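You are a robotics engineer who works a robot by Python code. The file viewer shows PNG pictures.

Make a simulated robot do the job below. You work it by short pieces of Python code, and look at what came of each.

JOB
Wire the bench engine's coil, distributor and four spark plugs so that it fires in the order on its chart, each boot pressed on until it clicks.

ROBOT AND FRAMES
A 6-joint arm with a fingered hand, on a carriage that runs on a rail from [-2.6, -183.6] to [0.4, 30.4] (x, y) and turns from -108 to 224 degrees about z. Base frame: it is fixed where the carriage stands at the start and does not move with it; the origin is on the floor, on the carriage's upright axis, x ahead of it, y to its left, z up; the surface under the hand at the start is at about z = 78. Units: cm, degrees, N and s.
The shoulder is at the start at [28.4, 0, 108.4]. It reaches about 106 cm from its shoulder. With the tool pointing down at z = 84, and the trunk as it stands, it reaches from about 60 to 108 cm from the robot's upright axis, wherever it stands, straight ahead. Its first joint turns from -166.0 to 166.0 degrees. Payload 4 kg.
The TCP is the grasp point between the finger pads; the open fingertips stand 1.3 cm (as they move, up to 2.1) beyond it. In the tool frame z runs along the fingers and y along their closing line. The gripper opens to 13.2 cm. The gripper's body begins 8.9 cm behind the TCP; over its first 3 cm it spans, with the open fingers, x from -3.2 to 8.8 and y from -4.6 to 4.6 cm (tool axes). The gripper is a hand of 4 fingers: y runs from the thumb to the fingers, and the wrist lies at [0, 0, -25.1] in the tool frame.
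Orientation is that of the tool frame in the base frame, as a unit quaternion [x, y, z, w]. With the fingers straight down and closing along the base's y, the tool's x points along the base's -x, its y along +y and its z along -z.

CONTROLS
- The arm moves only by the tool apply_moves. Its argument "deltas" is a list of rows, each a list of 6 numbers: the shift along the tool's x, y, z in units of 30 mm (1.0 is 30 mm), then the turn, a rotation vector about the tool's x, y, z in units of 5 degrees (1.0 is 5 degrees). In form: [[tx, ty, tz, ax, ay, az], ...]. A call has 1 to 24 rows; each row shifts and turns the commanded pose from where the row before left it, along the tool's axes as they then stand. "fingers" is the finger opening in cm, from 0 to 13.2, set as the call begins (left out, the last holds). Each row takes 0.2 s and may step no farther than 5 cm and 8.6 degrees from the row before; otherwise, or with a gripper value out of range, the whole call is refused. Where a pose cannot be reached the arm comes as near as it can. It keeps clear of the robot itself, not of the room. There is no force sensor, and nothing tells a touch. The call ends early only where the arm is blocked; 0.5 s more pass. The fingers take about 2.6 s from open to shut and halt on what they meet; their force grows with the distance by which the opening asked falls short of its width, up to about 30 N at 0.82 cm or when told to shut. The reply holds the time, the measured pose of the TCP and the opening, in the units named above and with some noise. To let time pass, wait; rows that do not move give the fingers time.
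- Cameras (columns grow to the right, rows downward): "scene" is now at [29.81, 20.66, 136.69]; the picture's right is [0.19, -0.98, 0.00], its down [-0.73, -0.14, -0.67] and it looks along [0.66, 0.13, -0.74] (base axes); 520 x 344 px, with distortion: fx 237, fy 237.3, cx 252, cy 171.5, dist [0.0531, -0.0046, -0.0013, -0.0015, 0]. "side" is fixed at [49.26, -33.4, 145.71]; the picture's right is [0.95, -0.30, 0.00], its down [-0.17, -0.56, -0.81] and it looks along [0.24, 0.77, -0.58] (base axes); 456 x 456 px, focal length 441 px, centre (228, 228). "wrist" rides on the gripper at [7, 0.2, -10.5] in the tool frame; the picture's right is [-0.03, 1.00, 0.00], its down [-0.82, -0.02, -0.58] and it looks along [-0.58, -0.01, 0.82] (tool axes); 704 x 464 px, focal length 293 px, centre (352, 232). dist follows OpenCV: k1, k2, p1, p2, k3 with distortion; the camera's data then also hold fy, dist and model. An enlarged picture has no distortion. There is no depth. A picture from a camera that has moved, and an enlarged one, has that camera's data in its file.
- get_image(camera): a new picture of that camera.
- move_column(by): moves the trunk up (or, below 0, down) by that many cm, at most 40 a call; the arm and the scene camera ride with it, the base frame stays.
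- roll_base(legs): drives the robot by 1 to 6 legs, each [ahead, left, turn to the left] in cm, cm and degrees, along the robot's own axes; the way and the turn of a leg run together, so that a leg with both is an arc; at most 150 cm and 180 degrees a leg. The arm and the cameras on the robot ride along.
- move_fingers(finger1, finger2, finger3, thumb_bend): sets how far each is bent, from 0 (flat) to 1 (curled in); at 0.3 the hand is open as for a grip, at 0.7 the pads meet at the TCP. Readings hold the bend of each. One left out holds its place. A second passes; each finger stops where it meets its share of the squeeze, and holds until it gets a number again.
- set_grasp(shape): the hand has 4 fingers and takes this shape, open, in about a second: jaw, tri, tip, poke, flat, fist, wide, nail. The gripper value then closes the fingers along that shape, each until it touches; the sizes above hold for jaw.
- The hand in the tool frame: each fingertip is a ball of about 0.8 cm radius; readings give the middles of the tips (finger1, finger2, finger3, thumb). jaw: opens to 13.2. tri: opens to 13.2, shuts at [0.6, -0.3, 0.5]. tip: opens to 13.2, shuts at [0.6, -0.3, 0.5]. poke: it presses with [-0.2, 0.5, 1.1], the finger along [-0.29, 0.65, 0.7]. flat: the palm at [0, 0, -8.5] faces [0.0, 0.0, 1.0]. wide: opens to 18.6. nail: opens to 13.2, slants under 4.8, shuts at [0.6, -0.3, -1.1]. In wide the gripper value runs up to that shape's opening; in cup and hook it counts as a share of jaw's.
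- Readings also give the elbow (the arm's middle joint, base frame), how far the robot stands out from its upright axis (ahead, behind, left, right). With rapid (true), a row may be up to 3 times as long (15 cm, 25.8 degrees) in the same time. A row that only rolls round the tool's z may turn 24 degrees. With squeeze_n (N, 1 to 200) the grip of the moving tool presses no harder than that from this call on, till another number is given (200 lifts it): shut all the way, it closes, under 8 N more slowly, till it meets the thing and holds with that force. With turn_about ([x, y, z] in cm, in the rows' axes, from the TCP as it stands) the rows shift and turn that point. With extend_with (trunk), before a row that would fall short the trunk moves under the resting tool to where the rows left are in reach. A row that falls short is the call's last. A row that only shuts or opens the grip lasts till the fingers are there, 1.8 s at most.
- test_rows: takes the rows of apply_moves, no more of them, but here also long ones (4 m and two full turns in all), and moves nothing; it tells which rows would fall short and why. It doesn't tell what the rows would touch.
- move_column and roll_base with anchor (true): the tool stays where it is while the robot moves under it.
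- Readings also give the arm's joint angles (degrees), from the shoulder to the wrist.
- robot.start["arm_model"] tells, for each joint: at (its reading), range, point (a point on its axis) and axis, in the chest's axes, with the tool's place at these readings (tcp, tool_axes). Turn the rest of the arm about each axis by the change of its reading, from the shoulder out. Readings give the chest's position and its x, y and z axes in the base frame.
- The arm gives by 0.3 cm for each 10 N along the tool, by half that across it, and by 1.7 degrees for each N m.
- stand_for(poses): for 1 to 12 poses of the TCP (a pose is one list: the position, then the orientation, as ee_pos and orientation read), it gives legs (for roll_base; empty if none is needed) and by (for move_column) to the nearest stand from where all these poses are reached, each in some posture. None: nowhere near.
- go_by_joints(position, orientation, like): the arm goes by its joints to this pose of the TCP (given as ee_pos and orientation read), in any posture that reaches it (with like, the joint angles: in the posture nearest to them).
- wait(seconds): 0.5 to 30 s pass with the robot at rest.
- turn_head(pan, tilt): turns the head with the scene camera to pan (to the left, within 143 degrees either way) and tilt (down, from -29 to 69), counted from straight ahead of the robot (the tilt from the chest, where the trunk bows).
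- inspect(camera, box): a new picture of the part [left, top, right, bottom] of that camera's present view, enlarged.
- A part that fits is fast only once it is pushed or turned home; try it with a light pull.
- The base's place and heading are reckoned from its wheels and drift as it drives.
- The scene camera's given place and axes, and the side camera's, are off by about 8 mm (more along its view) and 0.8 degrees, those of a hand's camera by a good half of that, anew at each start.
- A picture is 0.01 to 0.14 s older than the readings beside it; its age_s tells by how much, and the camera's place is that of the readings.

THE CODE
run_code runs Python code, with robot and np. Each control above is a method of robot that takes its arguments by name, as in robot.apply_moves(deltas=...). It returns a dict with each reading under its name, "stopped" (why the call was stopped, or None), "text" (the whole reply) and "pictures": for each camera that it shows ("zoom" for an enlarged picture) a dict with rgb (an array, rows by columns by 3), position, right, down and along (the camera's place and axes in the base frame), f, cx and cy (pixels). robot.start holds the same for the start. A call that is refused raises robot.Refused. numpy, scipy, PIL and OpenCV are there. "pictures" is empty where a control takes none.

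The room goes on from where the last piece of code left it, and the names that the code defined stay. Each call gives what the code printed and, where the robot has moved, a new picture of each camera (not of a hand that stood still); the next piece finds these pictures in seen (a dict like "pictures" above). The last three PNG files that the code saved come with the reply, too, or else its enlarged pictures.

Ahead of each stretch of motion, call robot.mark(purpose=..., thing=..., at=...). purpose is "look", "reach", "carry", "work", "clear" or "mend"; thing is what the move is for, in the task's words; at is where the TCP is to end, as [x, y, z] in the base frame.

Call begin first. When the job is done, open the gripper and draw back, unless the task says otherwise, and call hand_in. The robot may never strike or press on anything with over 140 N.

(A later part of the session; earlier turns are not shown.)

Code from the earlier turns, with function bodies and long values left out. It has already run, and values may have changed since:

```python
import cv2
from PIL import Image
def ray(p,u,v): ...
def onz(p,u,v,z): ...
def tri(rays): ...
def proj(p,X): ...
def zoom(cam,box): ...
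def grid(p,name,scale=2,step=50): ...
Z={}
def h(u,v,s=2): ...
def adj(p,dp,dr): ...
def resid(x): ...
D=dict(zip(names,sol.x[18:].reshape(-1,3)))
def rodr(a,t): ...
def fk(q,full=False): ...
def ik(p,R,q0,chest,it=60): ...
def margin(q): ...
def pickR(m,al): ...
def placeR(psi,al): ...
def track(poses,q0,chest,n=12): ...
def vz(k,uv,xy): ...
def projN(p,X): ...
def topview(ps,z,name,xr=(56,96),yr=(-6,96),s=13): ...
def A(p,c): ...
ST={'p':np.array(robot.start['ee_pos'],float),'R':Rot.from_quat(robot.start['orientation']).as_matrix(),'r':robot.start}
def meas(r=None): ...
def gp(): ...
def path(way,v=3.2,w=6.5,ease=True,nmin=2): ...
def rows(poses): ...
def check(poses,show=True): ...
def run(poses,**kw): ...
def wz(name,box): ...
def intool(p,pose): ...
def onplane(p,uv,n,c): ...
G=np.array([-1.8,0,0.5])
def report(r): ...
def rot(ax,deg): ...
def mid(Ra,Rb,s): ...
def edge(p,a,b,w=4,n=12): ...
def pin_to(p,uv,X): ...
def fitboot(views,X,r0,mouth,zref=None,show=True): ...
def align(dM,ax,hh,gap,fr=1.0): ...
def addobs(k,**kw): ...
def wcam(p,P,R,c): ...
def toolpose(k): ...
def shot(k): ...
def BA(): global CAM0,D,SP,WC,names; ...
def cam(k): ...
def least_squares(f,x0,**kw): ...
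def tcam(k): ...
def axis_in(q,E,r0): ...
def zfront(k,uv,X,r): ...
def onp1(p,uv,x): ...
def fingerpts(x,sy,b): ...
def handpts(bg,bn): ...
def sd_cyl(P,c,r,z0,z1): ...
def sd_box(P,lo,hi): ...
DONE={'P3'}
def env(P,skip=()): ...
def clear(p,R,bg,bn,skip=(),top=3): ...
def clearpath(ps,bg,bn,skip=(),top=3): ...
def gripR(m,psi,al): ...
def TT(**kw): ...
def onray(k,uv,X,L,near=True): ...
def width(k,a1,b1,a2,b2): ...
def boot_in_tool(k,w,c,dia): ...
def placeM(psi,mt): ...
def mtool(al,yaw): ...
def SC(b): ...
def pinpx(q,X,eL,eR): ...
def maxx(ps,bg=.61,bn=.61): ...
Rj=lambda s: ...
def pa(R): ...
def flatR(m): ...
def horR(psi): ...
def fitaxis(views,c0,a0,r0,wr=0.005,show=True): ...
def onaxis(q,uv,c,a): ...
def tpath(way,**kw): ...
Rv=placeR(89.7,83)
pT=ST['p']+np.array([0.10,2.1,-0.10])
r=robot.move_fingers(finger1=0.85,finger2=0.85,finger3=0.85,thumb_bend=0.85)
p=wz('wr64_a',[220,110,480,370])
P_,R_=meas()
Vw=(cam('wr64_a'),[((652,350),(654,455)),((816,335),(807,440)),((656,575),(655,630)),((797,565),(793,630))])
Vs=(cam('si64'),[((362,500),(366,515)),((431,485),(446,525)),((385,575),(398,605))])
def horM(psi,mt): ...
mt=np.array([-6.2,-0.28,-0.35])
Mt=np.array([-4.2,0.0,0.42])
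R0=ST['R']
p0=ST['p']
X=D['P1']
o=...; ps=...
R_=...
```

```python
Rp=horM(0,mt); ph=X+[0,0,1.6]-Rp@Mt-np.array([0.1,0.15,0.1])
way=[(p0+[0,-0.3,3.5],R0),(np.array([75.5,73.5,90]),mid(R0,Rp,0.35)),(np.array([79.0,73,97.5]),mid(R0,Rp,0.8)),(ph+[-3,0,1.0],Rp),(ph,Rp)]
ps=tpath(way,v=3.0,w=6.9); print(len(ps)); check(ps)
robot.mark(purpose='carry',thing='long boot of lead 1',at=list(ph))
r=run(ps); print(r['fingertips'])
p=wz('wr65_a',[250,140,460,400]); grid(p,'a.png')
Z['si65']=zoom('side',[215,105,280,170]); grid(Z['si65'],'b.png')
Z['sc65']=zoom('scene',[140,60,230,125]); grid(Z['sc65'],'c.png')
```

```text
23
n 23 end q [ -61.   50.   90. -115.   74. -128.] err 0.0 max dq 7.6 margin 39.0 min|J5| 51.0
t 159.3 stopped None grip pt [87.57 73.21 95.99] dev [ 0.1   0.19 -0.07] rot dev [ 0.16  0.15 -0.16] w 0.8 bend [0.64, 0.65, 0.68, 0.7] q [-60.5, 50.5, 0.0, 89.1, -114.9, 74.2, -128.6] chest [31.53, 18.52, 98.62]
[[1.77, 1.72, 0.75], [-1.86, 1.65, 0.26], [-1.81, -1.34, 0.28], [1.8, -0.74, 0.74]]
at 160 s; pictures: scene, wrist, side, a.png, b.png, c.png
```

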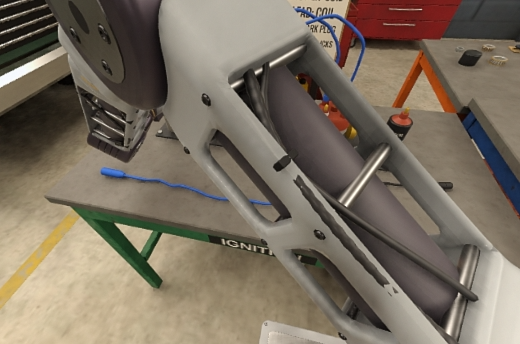

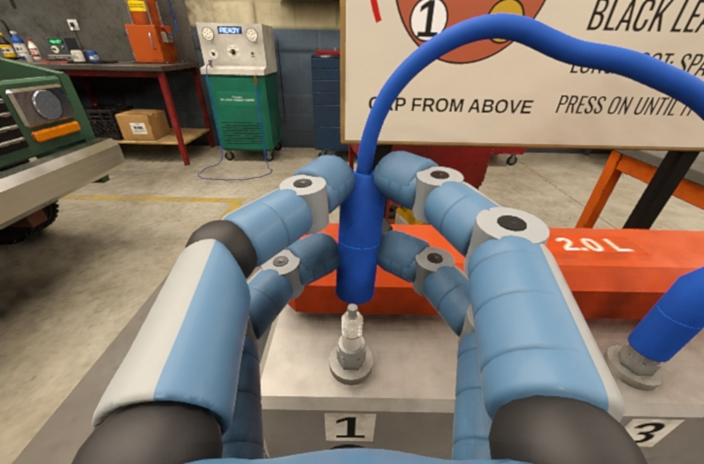

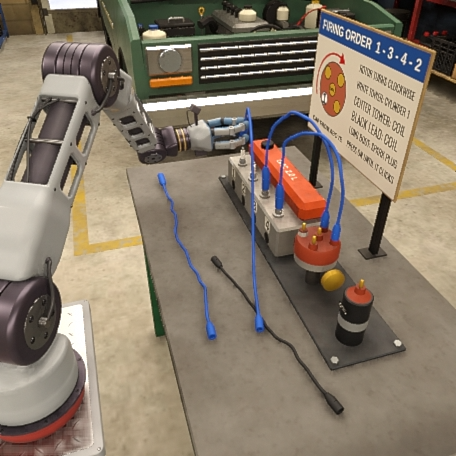

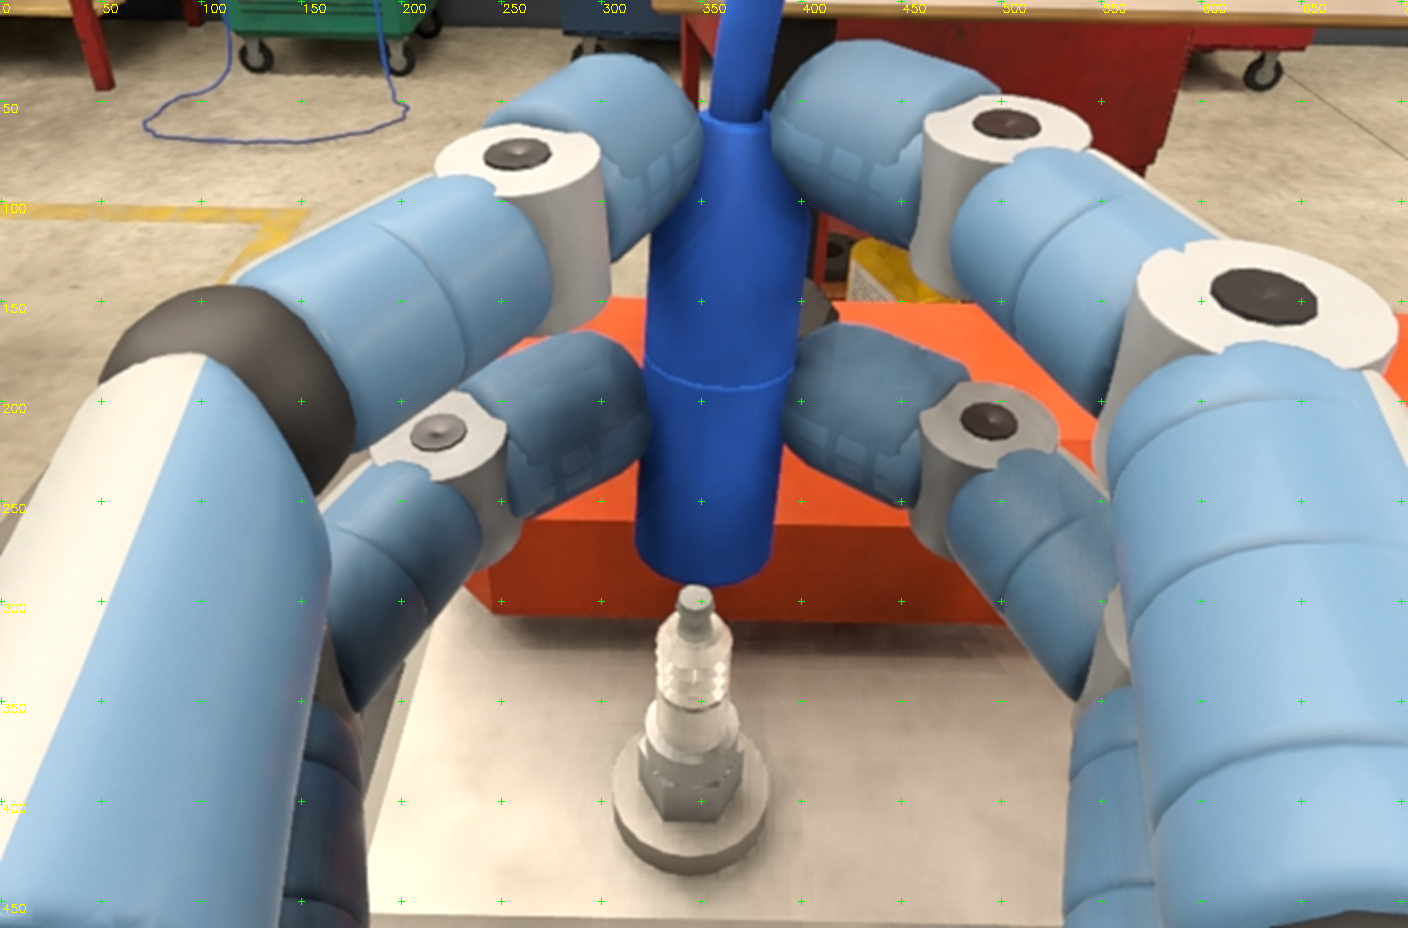

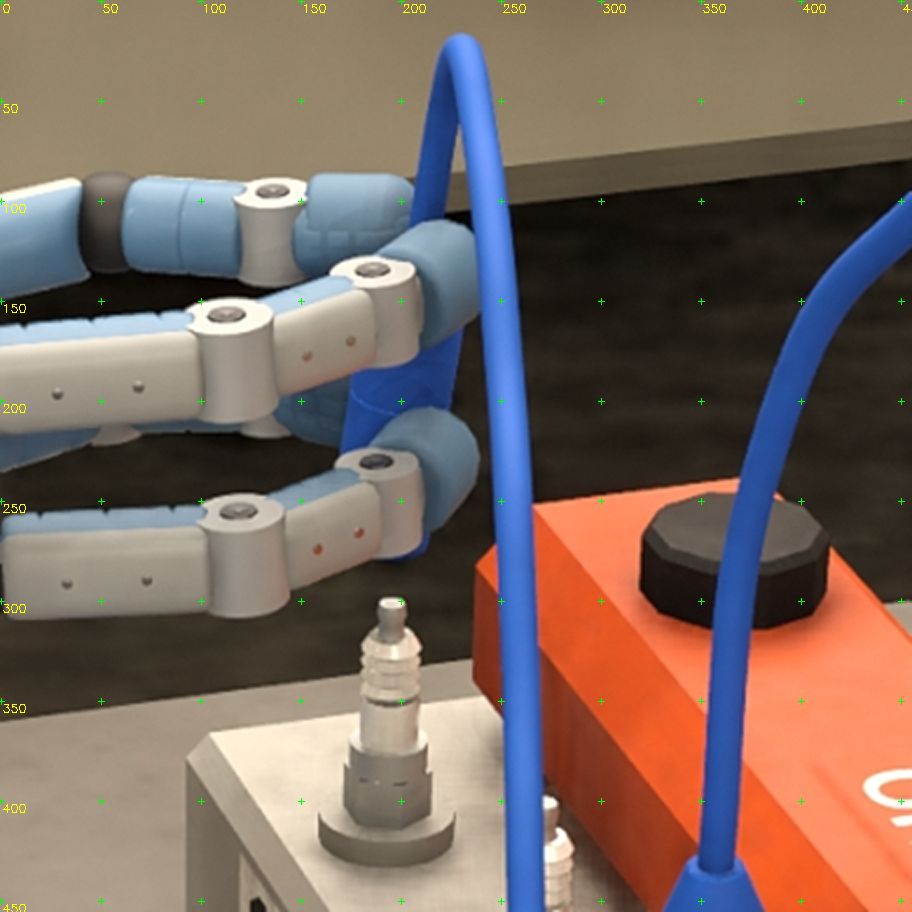

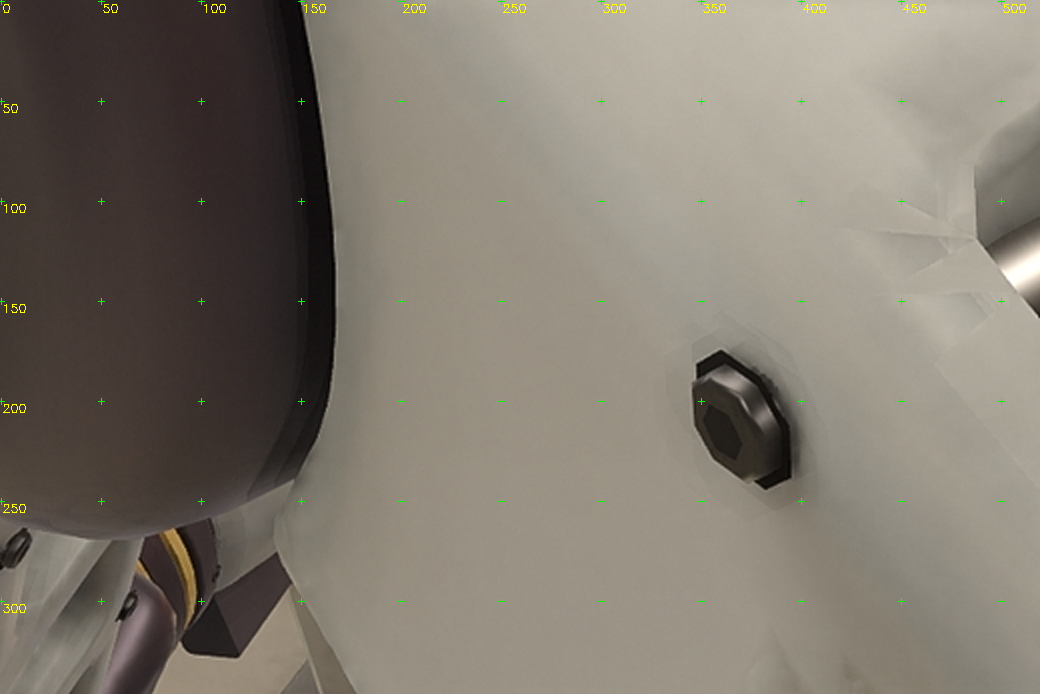

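```python
V=[(cam('wr65_a'),(696,600),[((650,225),(644,340),-1),((807,235),(797,340),1),((640,470),(635,535),-1),((782,455),(773,540),1)]),
   (cam('si65'),(393,604),[((351,382),(341,445),-1),((461,335),(452,400),1)])]
dM,ax=fitboot(V,D['P1'],0.985,(0,(704,540)))
P_,R_=meas(); print('mouth in tool',(R_.T@(D['P1']+dM-P_)).round(2))
```

```text
cam shift [-0.05 -0.08 -0.04]
cam shift [-0.02  0.02  0.02]
rms 0.011 r 0.98 mouth - pin [-0.41 -0.05  1.65] tilt (top toward x,y) deg [ 7.6 -3. ]
mouth in tool [-3.97  0.11  0.03]
at 160 s; pictures: none, as the robot has not moved
```

```python
g,R=align(dM,ax,2.2,0.5,fr=0.92)
ps=path([(g,R)],v=0.6,w=2.5); check(ps); print(clear(g-R@G+[0,0,-4.6],R,0.66,0.66,skip=('P1',),top=4))
robot.mark(purpose='carry',thing='long boot of lead 1',at=list(g-R@G))
r=run(ps); print(r['fingertips'])
p=wz('wr66_a',[270,150,440,380]); grid(p,'a.png')
Z['si66']=zoom('side',[220,115,270,165]); grid(Z['si66'],'b.png')
```

```text
n 5 end q [ -61.   55.   89. -120.   81. -127.] err 0.0 max dq 2.2 margin 34.0 min|J5| 75.0
[(1.23, 'grip', 'block'), (1.99, 'grip', 'cover'), (2.93, 'free', 'cover'), (4.08, 'grip', 'P2')]
t 161.1 stopped None grip pt [87.81 73.24 95.01] dev [0.19 0.06 0.07] rot dev [-0.03 -0.17 -0.08] w 0.8 bend [0.64, 0.65, 0.68, 0.7] q [-60.3, 54.8, 0.0, 88.0, -120.1, 81.3, -127.5] chest [31.53, 18.52, 98.62]
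[[1.77, 1.72, 0.75], [-1.86, 1.65, 0.26], [-1.81, -1.34, 0.28], [1.8, -0.74, 0.74]]
at 161 s; pictures: scene, wrist, side, a.png, b.png
```

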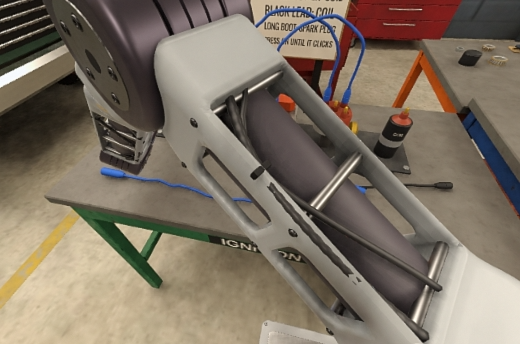

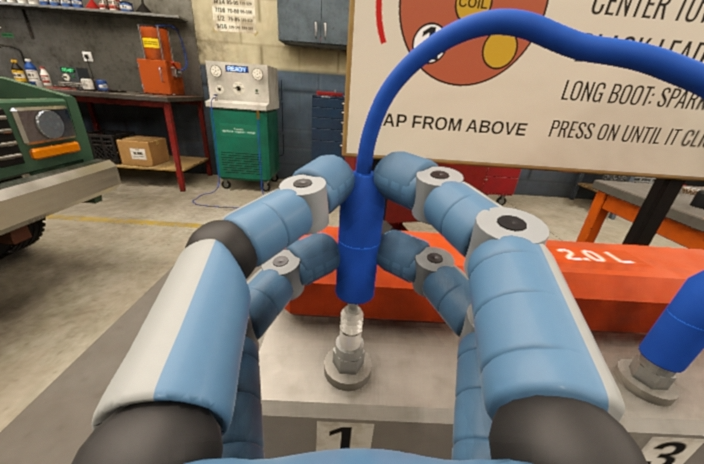

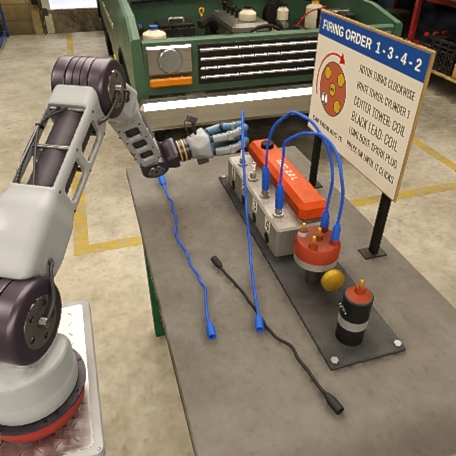

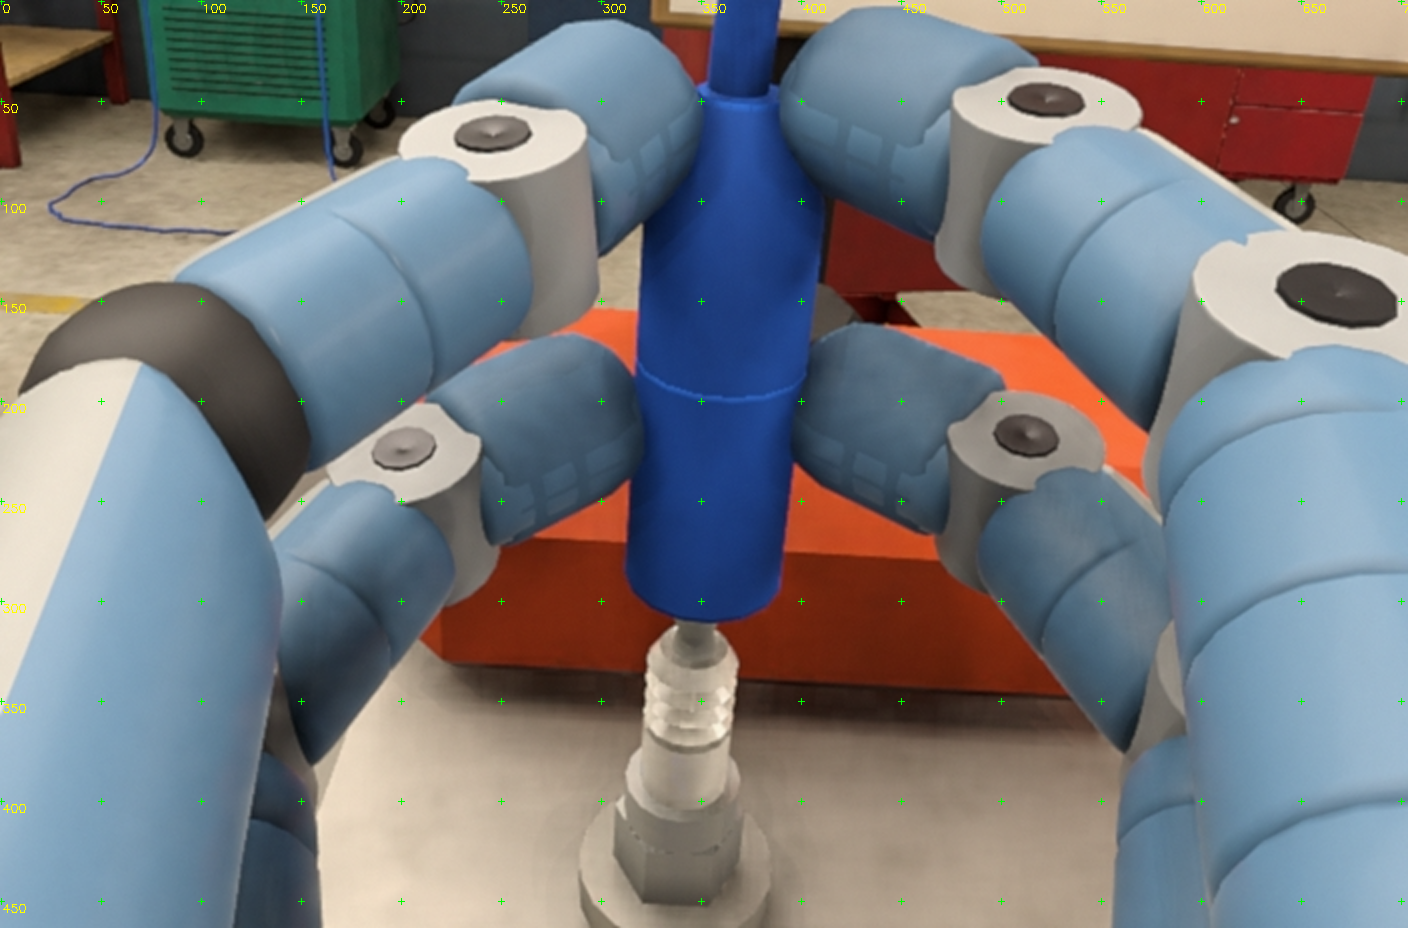

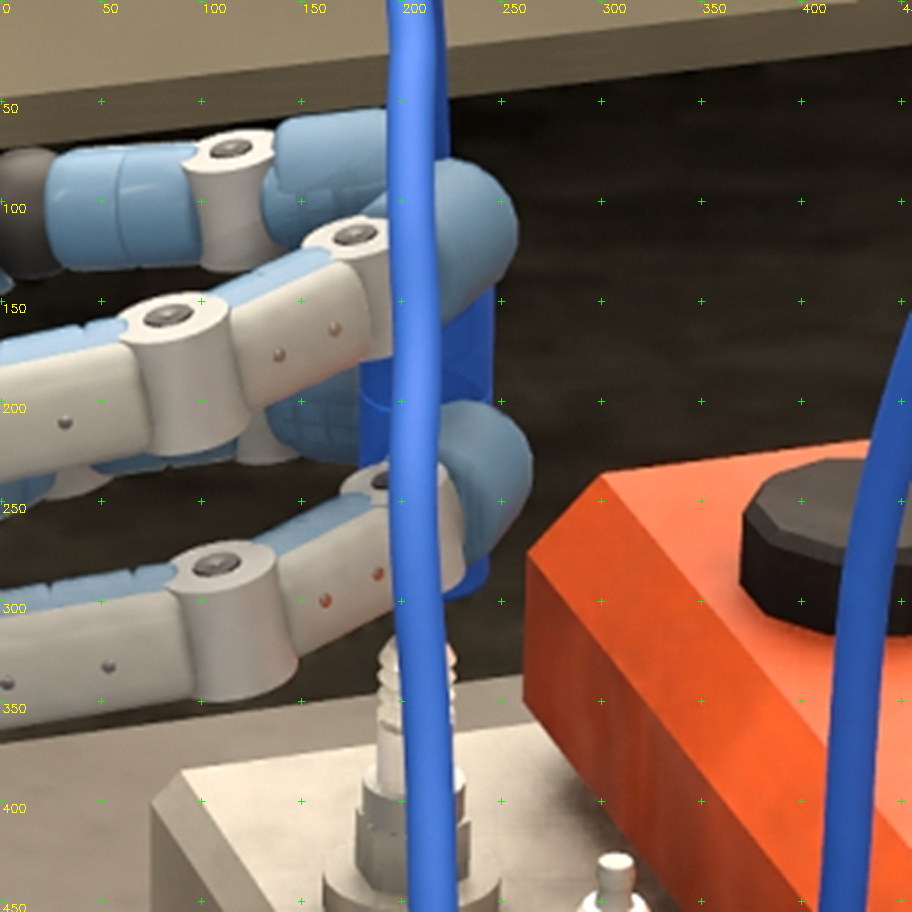

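```python
X=D['P1']
V=[(cam('wr66_a'),pinpx(cam('wr66_a'),X,((643,730),(642,760)),((731,735),(729,765))),[((643,230),(637,340),-1),((820,225),(809,335),1),((631,490),(626,560),-1),((792,475),(781,570),1)]),
   (cam('si66'),pinpx(cam('si66'),X,((364,778),(363,800)),((465,780),(465,803))),[((360,370),(358,460),-1),((494,292),(492,398),1),((489,560),(488,572),1)])]
print([np.round(v[1]) for v in V])
dM,ax=fitboot(V,X,0.985,(0,(703,573)))
P_,R_=meas(); print('mouth in tool',(R_.T@(X+dM-P_)).round(2))
```

```text
[array([697., 615.]), array([417., 601.])]
cam shift [-0.01 -0.09  0.  ]
cam shift [ 0.01 -0.   -0.  ]
rms 0.011 r 0.985 mouth - pin [ 0.09 -0.02  0.59] tilt (top toward x,y) deg [-0.5  0.1]
mouth in tool [-4.01 -0.02 -0.01]
at 161 s; pictures: none, as the robot has not moved
```

```python
g0=gp(); R=ST['R']; g1=g0+[-0.08,0.02,-0.2]
robot.mark(purpose='work',thing='long boot of lead 1',at=list(g1+[0,0,-4.0]-R@G))
r=run(path([(g1,R),(g1+[0,0,-2.3],R)],v=0.5,ease=False))
dv=(meas()[0]+meas()[1]@G)-gp(); print(dv,r['fingertips'])
if dv[2]<0.35:
    r=run(path([(g1+[0,0,-4.2],R)],v=0.5,ease=False)); print(r['fingertips'])
p=wz('wr67_a',[270,150,440,380]); grid(p,'a.png')
Z['si67']=zoom('side',[220,125,270,175]); grid(Z['si67'],'b.png')
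```

```text
t 162.6 stopped None grip pt [87.7  73.41 92.7 ] dev [0.15 0.21 0.26] rot dev [ 0.04 -0.26  0.01] w 0.8 bend [0.64, 0.65, 0.68, 0.7] q [-60.4, 57.3, 0.0, 87.3, -120.3, 82.3, -126.0] chest [31.52, 18.51, 98.62]
[0.16 0.21 0.26] [[1.77, 1.72, 0.75], [-1.86, 1.65, 0.26], [-1.81, -1.34, 0.28], [1.8, -0.74, 0.74]]
t 163.6 stopped None grip pt [87.7  73.33 91.44] dev [0.14 0.13 0.9 ] rot dev [ 0.13 -0.75 -0.04] w 0.88 bend [0.63, 0.65, 0.68, 0.7] q [-60.3, 59.0, 0.0, 86.5, -120.6, 83.2, -125.0] chest [31.48, 18.49, 98.64]
[[1.77, 1.72, 0.75], [-1.86, 1.65, 0.26], [-1.81, -1.34, 0.28], [1.92, -0.7, 0.63]]
at 164 s; pictures: scene, wrist, side, a.png, b.png
```

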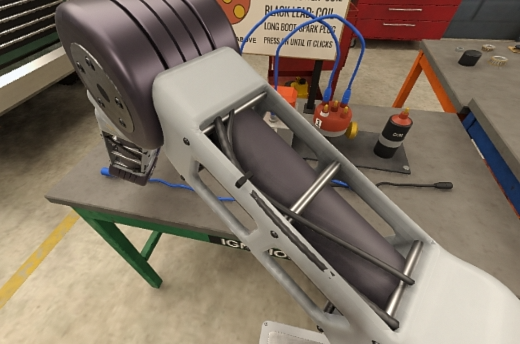

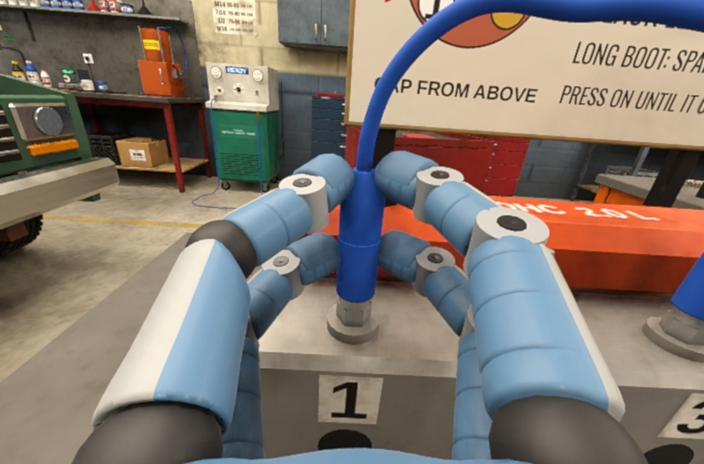

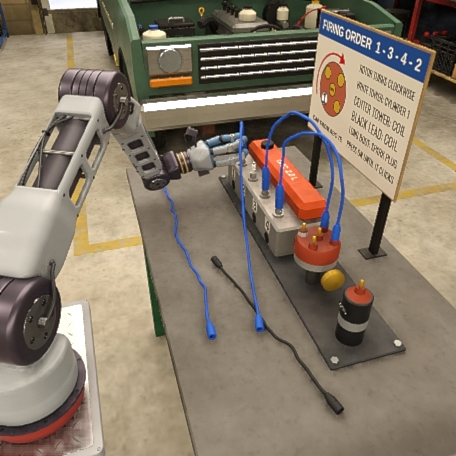

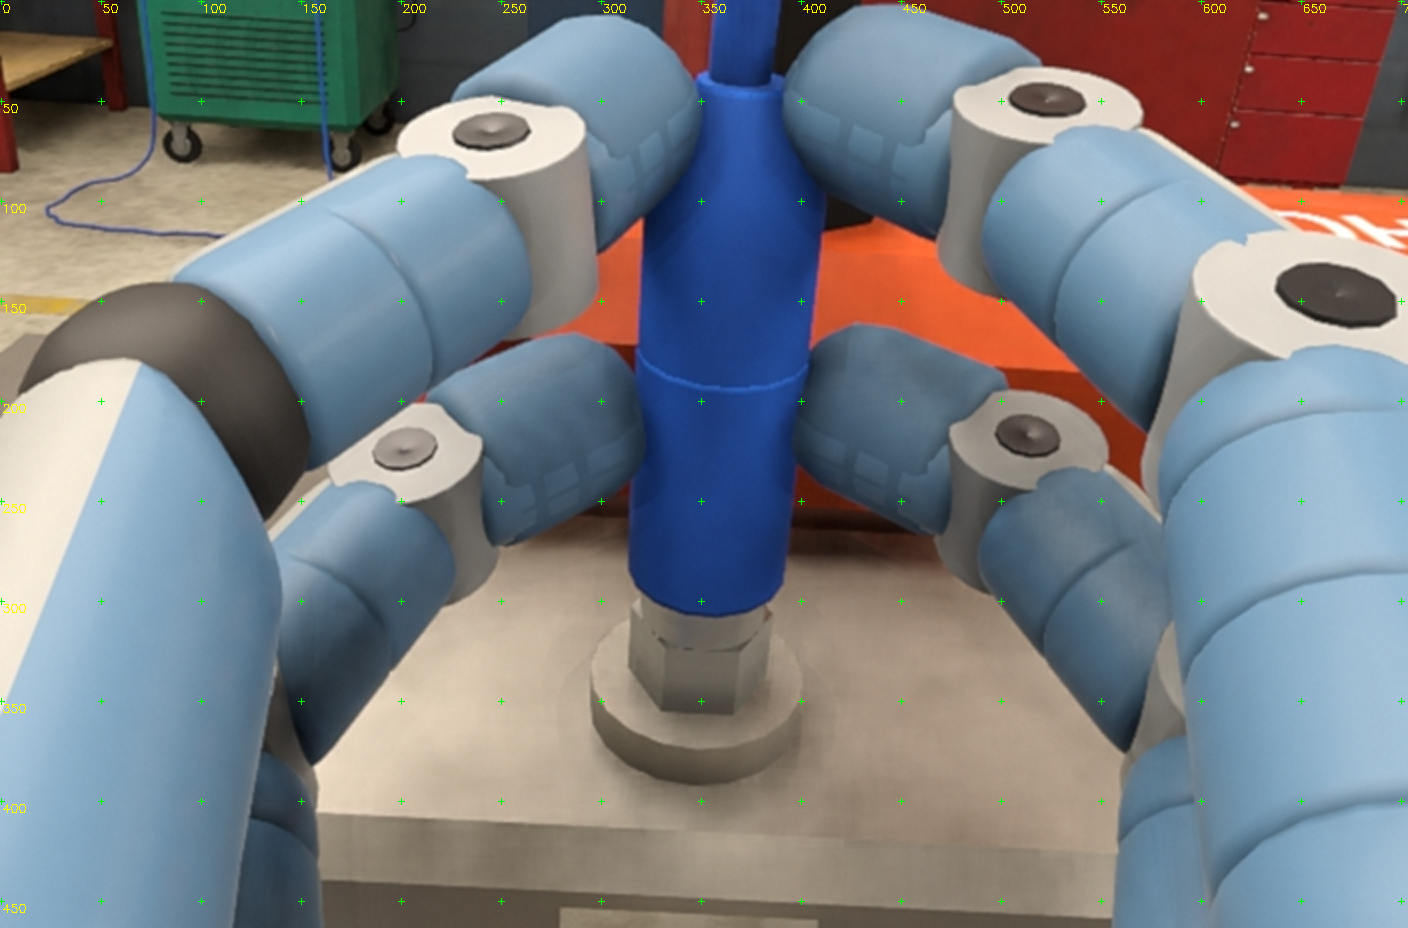

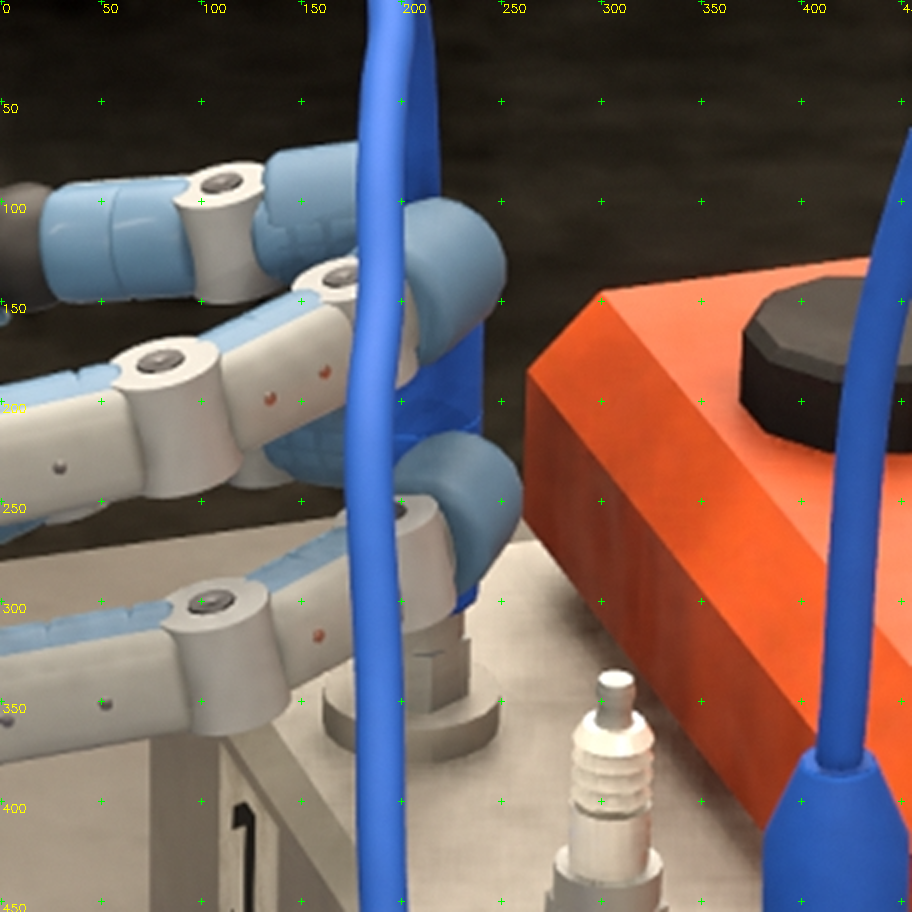

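```python
X=D['P1']
print('now mouth',zfront('wr67_a',(706,616),X,0.985),'hex top',zfront('wr67_a',(700,650),X,0.86),'hex bottom',zfront('wr67_a',(698,712),X,0.86))
print('before shoulder',zfront('wr66_a',(682,818),X,0.85),'hex top',zfront('wr66_a',(680,848),X,0.86),'hex bottom',zfront('wr66_a',(679,902),X,0.86))
p=wz('wr67_b',[320,280,390,350]); grid(p,'a.png')
im=cv2.resize(np.ascontiguousarray(Z['wr66_a']['rgb'][340:464,280:400]),None,fx=6,fy=6,interpolation=cv2.INTER_CUBIC); Image.fromarray(im).save('b.png')
```

```text
now mouth 89.23 hex top 88.62 hex bottom 87.66
before shoulder 89.54 hex top 89.0 hex bottom 87.99
at 164 s; pictures: a.png, b.png
```

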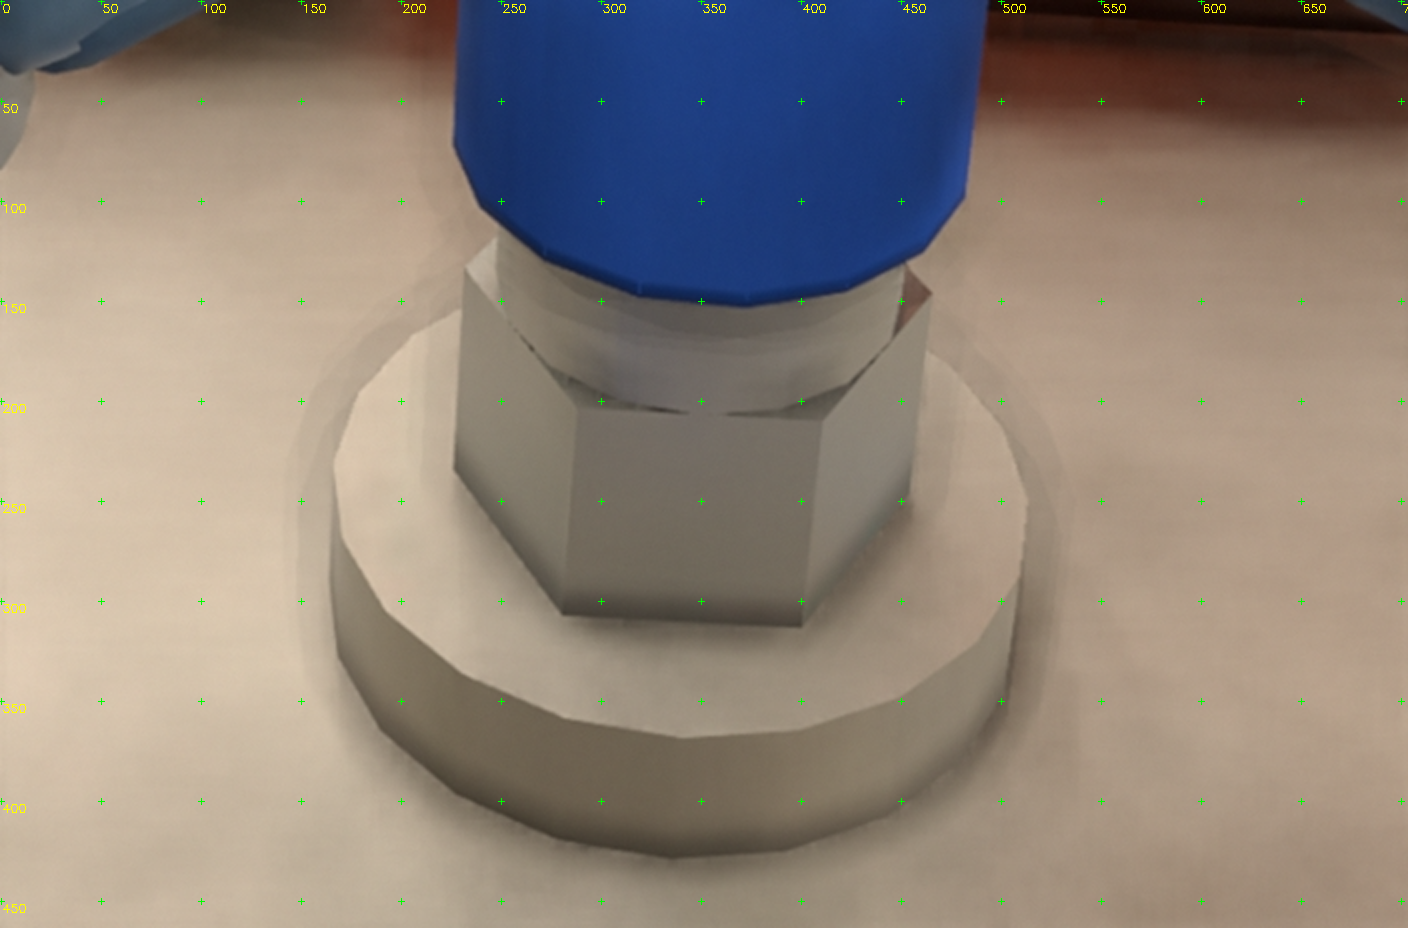

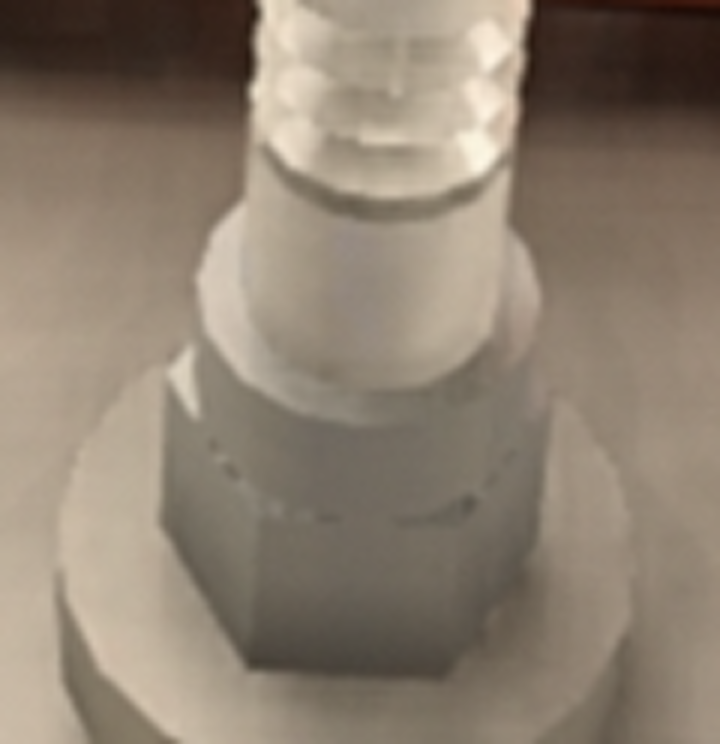

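```python
g0=gp(); R=ST['R']
robot.mark(purpose='work',thing='long boot of lead 1',at=list(g0+[0,0,1.3]-R@G))
r=run(path([(g0+[0,0,1.3],R)],v=0.45,ease=False))
p=wz('wr68_b',[320,280,390,350]); grid(p,'a.png')
Z['si68']=zoom('side',[195,240,295,340]); grid(Z['si68'],'b.png')
Z['si68b']=zoom('side',[200,245,235,280]); grid(Z['si68b'],'c.png')
```

```text
t 164.4 stopped None grip pt [87.71 73.34 91.61] dev [ 0.17  0.15 -0.22] rot dev [-0.1  -0.02 -0.17] w 0.81 bend [0.64, 0.65, 0.68, 0.7] q [-60.4, 58.1, 0.0, 87.1, -120.3, 82.4, -125.5] chest [31.55, 18.54, 98.6]
at 164 s; pictures: scene, wrist, side, a.png, b.png, c.png
```

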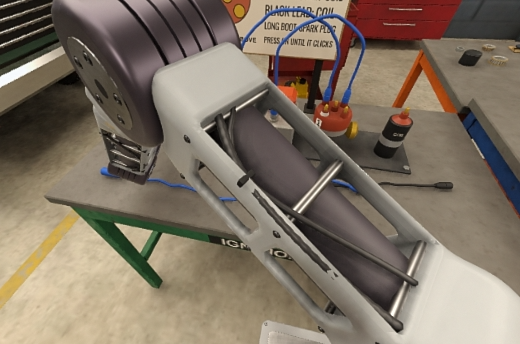

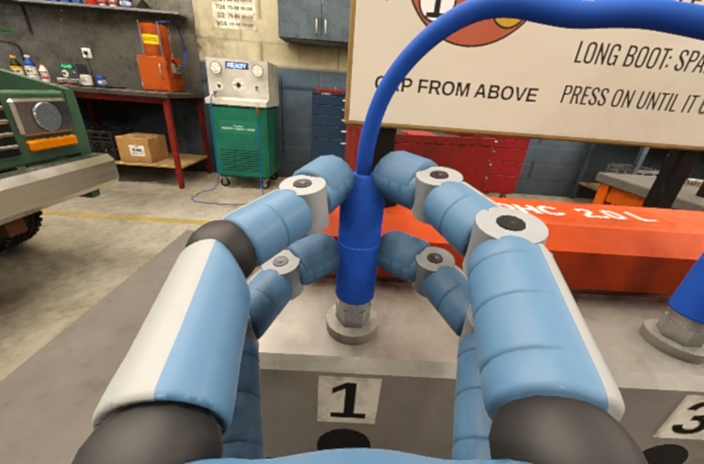

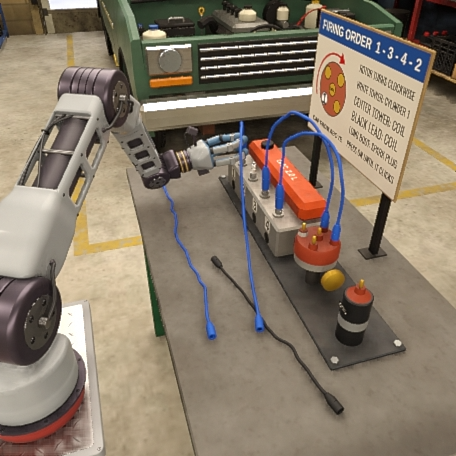

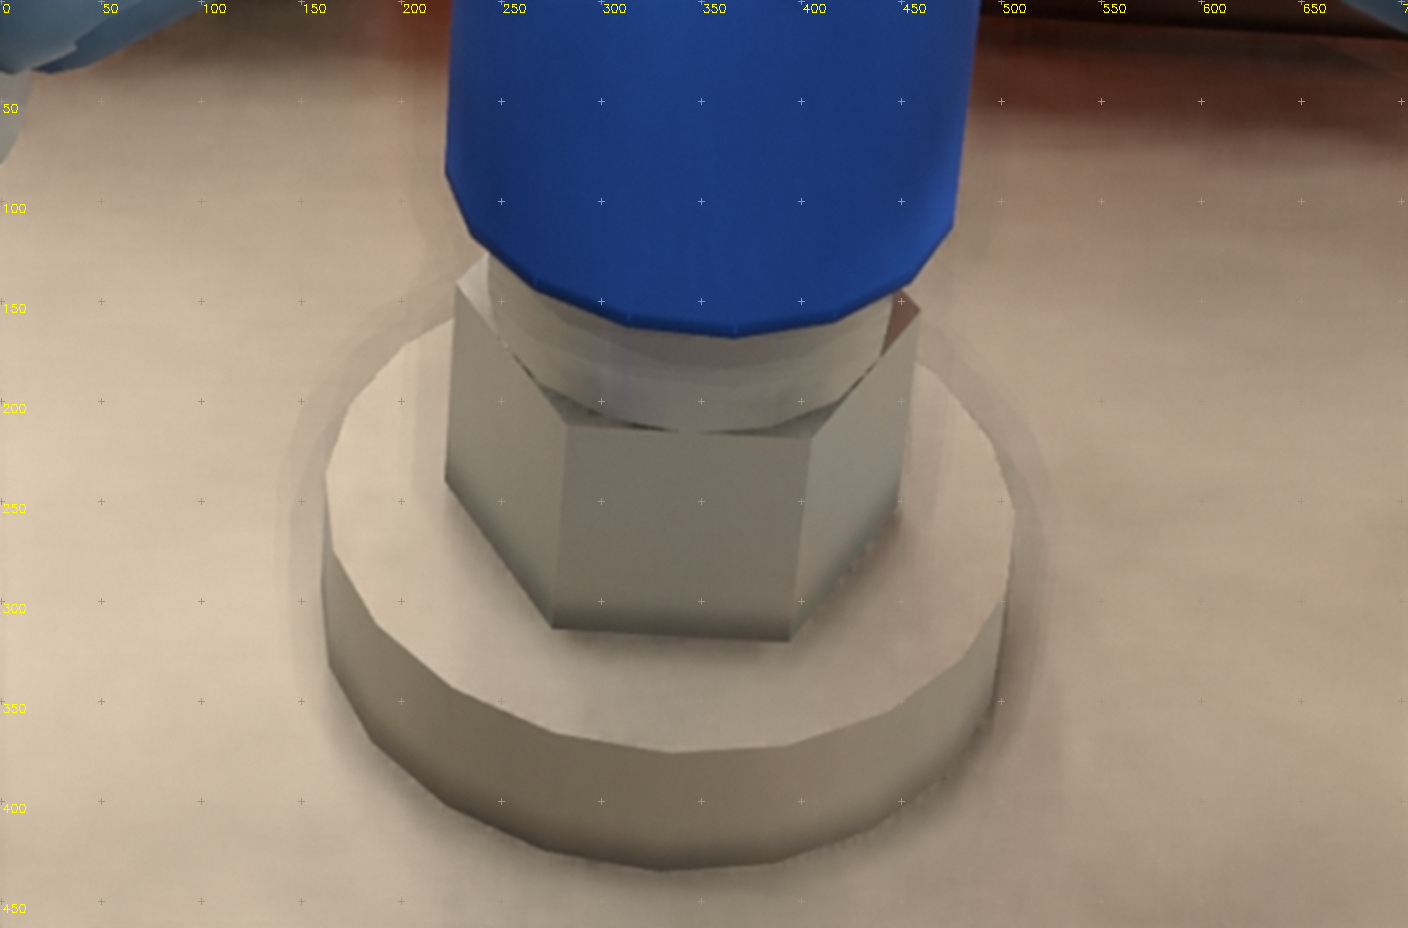

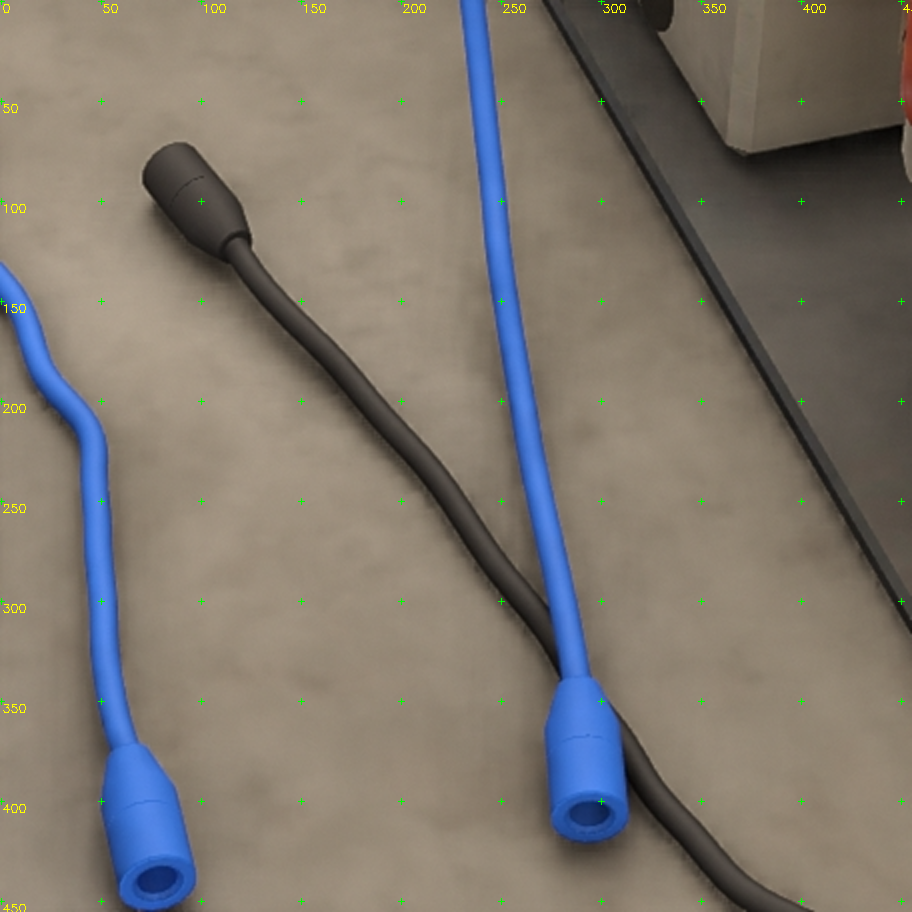

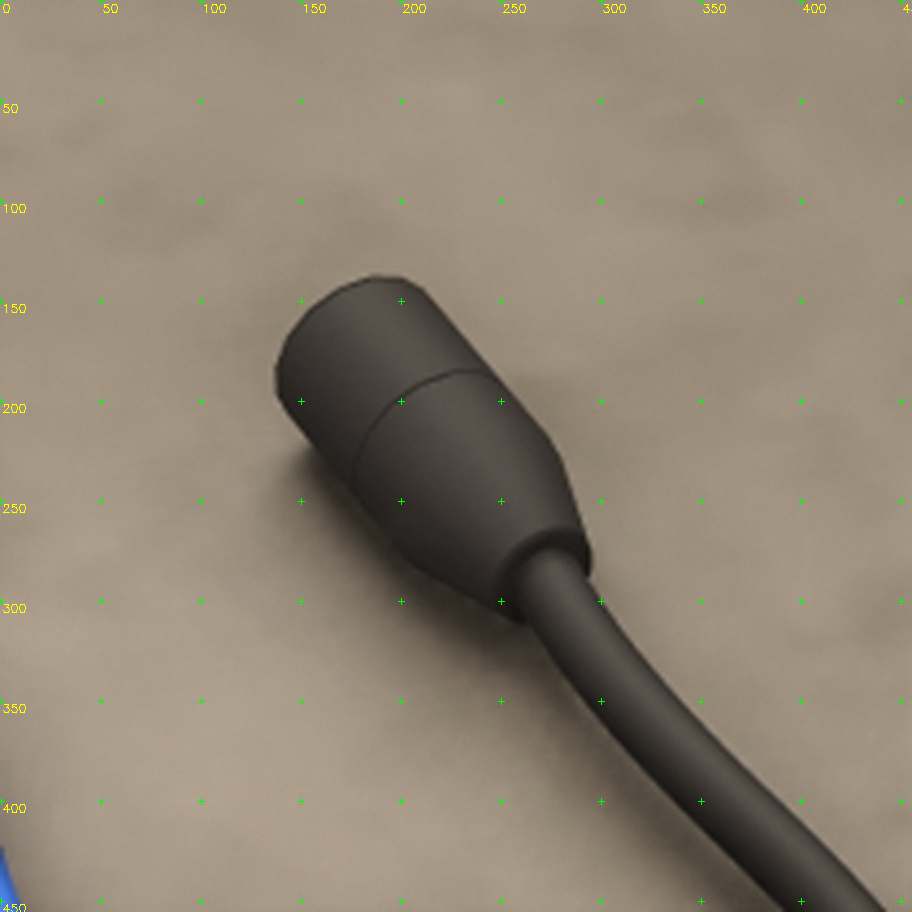

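```python
DONE.add('P1')
print(np.round(fingerpts(-1.8,1,0.7),2))
def lvlR(psi,dn=0,under=False):
    R=horR(psi); R=R@rot([0,1,0],-dn)   # dn>0: fingers point down
    return R@rot([0,0,1],180) if under else R
print(lvlR(0,10).round(2))
D0=set(DONE)
for tgt,done in (('TC',[]),('T1',['TC']),('T2',['TC','T1'])):
    DONE.clear(); DONE.update(D0|set(done))
    for psi in (-20,-10,0,10,20,30):
        o=[]
        for dn in (-8,0,8):
            R=lvlR(psi,dn); p_=D[tgt]+[0,0,-1.5+2.8]-R@np.array([-1.8,0,0.4])
            o.append(clear(p_,R,0.7,0.72,skip=(tgt,),top=1)[0])
        R=lvlR(psi,0); p_=D[tgt]+[0,0,1.3]-R@G
        qs=[ik(p_,R,np.array([-25,30,130,-140,70,-100.]),np.array([31.3,yc,98.6]))[0].round(0) for yc in (18.5,0)]
        print(tgt,psi,o,qs)
DONE.clear(); DONE.update(D0)
```

```text
[[-1.8   0.9   0.3   0.88]
 [-1.8   1.53 -0.22  0.98]
 [-1.8   2.17 -0.75  0.98]
 [-1.8   2.8  -1.27  1.1 ]
 [-1.8   3.14 -2.    1.1 ]
 [-1.8   3.48 -2.74  1.1 ]
 [-1.8   3.82 -3.47  1.1 ]
 [-1.8   4.16 -4.2   1.15]
 [-1.8   3.97 -5.12  1.15]
 [-1.8   3.78 -6.04  1.15]
 [-1.8   3.58 -6.96  1.15]
 [-1.8   3.39 -7.88  1.15]]
[[ 0.17  0.    0.98]
 [ 0.   -1.    0.  ]
 [ 0.98  0.   -0.17]]
TC -20 [(-0.05, 'grip', 'T2'), (0.18, 'grip', 'T2'), (0.42, 'grip', 'T2')] [array([ -32.,   33.,  132., -127.,   81., -101.]), array([ -49.,   41.,  111., -109.,   80., -116.])]
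TC -10 [(-0.14, 'grip', 'T2'), (0.18, 'grip', 'T2'), (0.42, 'grip', 'T2')] [array([ -27.,   32.,  137., -143.,   81.,  -97.]), array([ -47.,   38.,  118., -121.,   77., -110.])]
TC 0 [(-0.1, 'grip', 'T1'), (0.22, 'grip', 'T1'), (0.46, 'grip', 'T1')] [array([ -21.,   31.,  141., -159.,   82.,  -93.]), array([ -43.,   36.,  124., -135.,   76., -104.])]
TC 10 [(-0.13, 'grip', 'T1'), (0.18, 'grip', 'T1'), (0.42, 'grip', 'T1')] [array([ -13.,   30.,  142., -177.,   83.,  -90.]), array([ -39.,   35.,  129., -150.,   75.,  -98.])]
TC 20 [(-0.05, 'grip', 'T1'), (0.18, 'grip', 'T1'), (0.42, 'grip', 'T1')] [array([  -6.,   31.,  141., -194.,   82.,  -88.]), array([ -33.,   34.,  131., -167.,   75.,  -93.])]
TC 30 [(0.08, 'grip', 'T1'), (0.3, 'grip', 'T1'), (0.43, 'grip', 'T4')] [array([   1.,   31.,  139., -211.,   81.,  -85.]), array([ -26.,   33.,  132., -184.,   75.,  -89.])]
T1 -20 [(1.43, 'grip', 'TC'), (1.43, 'grip', 'TC'), (1.43, 'grip', 'TC')] [array([ -36.,   33.,  133., -123.,   82., -102.]), array([ -53.,   42.,  110., -105.,   82., -117.])]
T1 -10 [(1.27, 'grip', 'TC'), (1.27, 'grip', 'TC'), (1.27, 'grip', 'TC')] [array([ -32.,   31.,  139., -138.,   83.,  -97.]), array([ -51.,   39.,  118., -117.,   79., -111.])]
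T1 0 [(1.12, 'grip', 'TC'), (1.12, 'grip', 'TC'), (1.12, 'grip', 'TC')] [array([ -26.,   30.,  143., -154.,   84.,  -93.]), array([ -48.,   36.,  124., -131.,   77., -105.])]
T1 10 [(0.84, 'grip', 'T2'), (0.95, 'grip', 'TC'), (0.95, 'grip', 'TC')] [array([ -18.,   30.,  145., -172.,   84.,  -91.]), array([ -43.,   34.,  129., -146.,   76.,  -99.])]
T1 20 [(0.34, 'grip', 'T2'), (0.59, 'grip', 'T2'), (0.67, 'grip', 'TC')] [array([ -10.,   30.,  145., -190.,   84.,  -89.]), array([ -38.,   33.,  132., -162.,   76.,  -94.])]
T1 30 [(-0.11, 'grip', 'T2'), (0.29, 'grip', 'T2'), (0.4, 'grip', 'TC')] [array([  -3.,   30.,  142., -207.,   83.,  -87.]), array([ -31.,   33.,  133., -179.,   76.,  -90.])]
T2 -20 [(-0.38, 'grip', 'T1'), (-0.37, 'grip', 'T1'), (-0.31, 'grip', 'T1')] [array([ -30.,   32.,  137., -129.,   83.,  -98.]), array([ -50.,   39.,  117., -109.,   82., -113.])]
T2 -10 [(0.14, 'grip', 'T1'), (0.15, 'grip', 'T1'), (0.16, 'grip', 'T1')] [array([ -25.,   30.,  142., -145.,   84.,  -94.]), array([ -47.,   36.,  124., -121.,   79., -107.])]
T2 0 [(0.65, 'grip', 'T1'), (0.66, 'grip', 'T1'), (0.66, 'grip', 'T1')] [array([ -18.,   30.,  145., -162.,   85.,  -92.]), array([ -43.,   34.,  130., -136.,   78., -101.])]
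T2 10 [(1.2, 'grip', 'T1'), (1.22, 'grip', 'T1'), (1.21, 'grip', 'T1')] [array([ -10.,   29.,  147., -180.,   86.,  -90.]), array([ -38.,   33.,  134., -151.,   78.,  -96.])]
T2 20 [(1.45, 'grip', 'TC'), (1.45, 'grip', 'TC'), (1.45, 'grip', 'TC')] [array([  -2.,   30.,  145., -198.,   85.,  -88.]), array([ -32.,   32.,  137., -168.,   79.,  -92.])]
T2 30 [(1.61, 'grip', 'TC'), (1.61, 'grip', 'TC'), (1.61, 'grip', 'TC')] [array([   5.,   30.,  142., -215.,   84.,  -86.]), array([ -25.,   32.,  137., -185.,   79.,  -89.])]
at 164 s; pictures: none, as the robot has not moved
```

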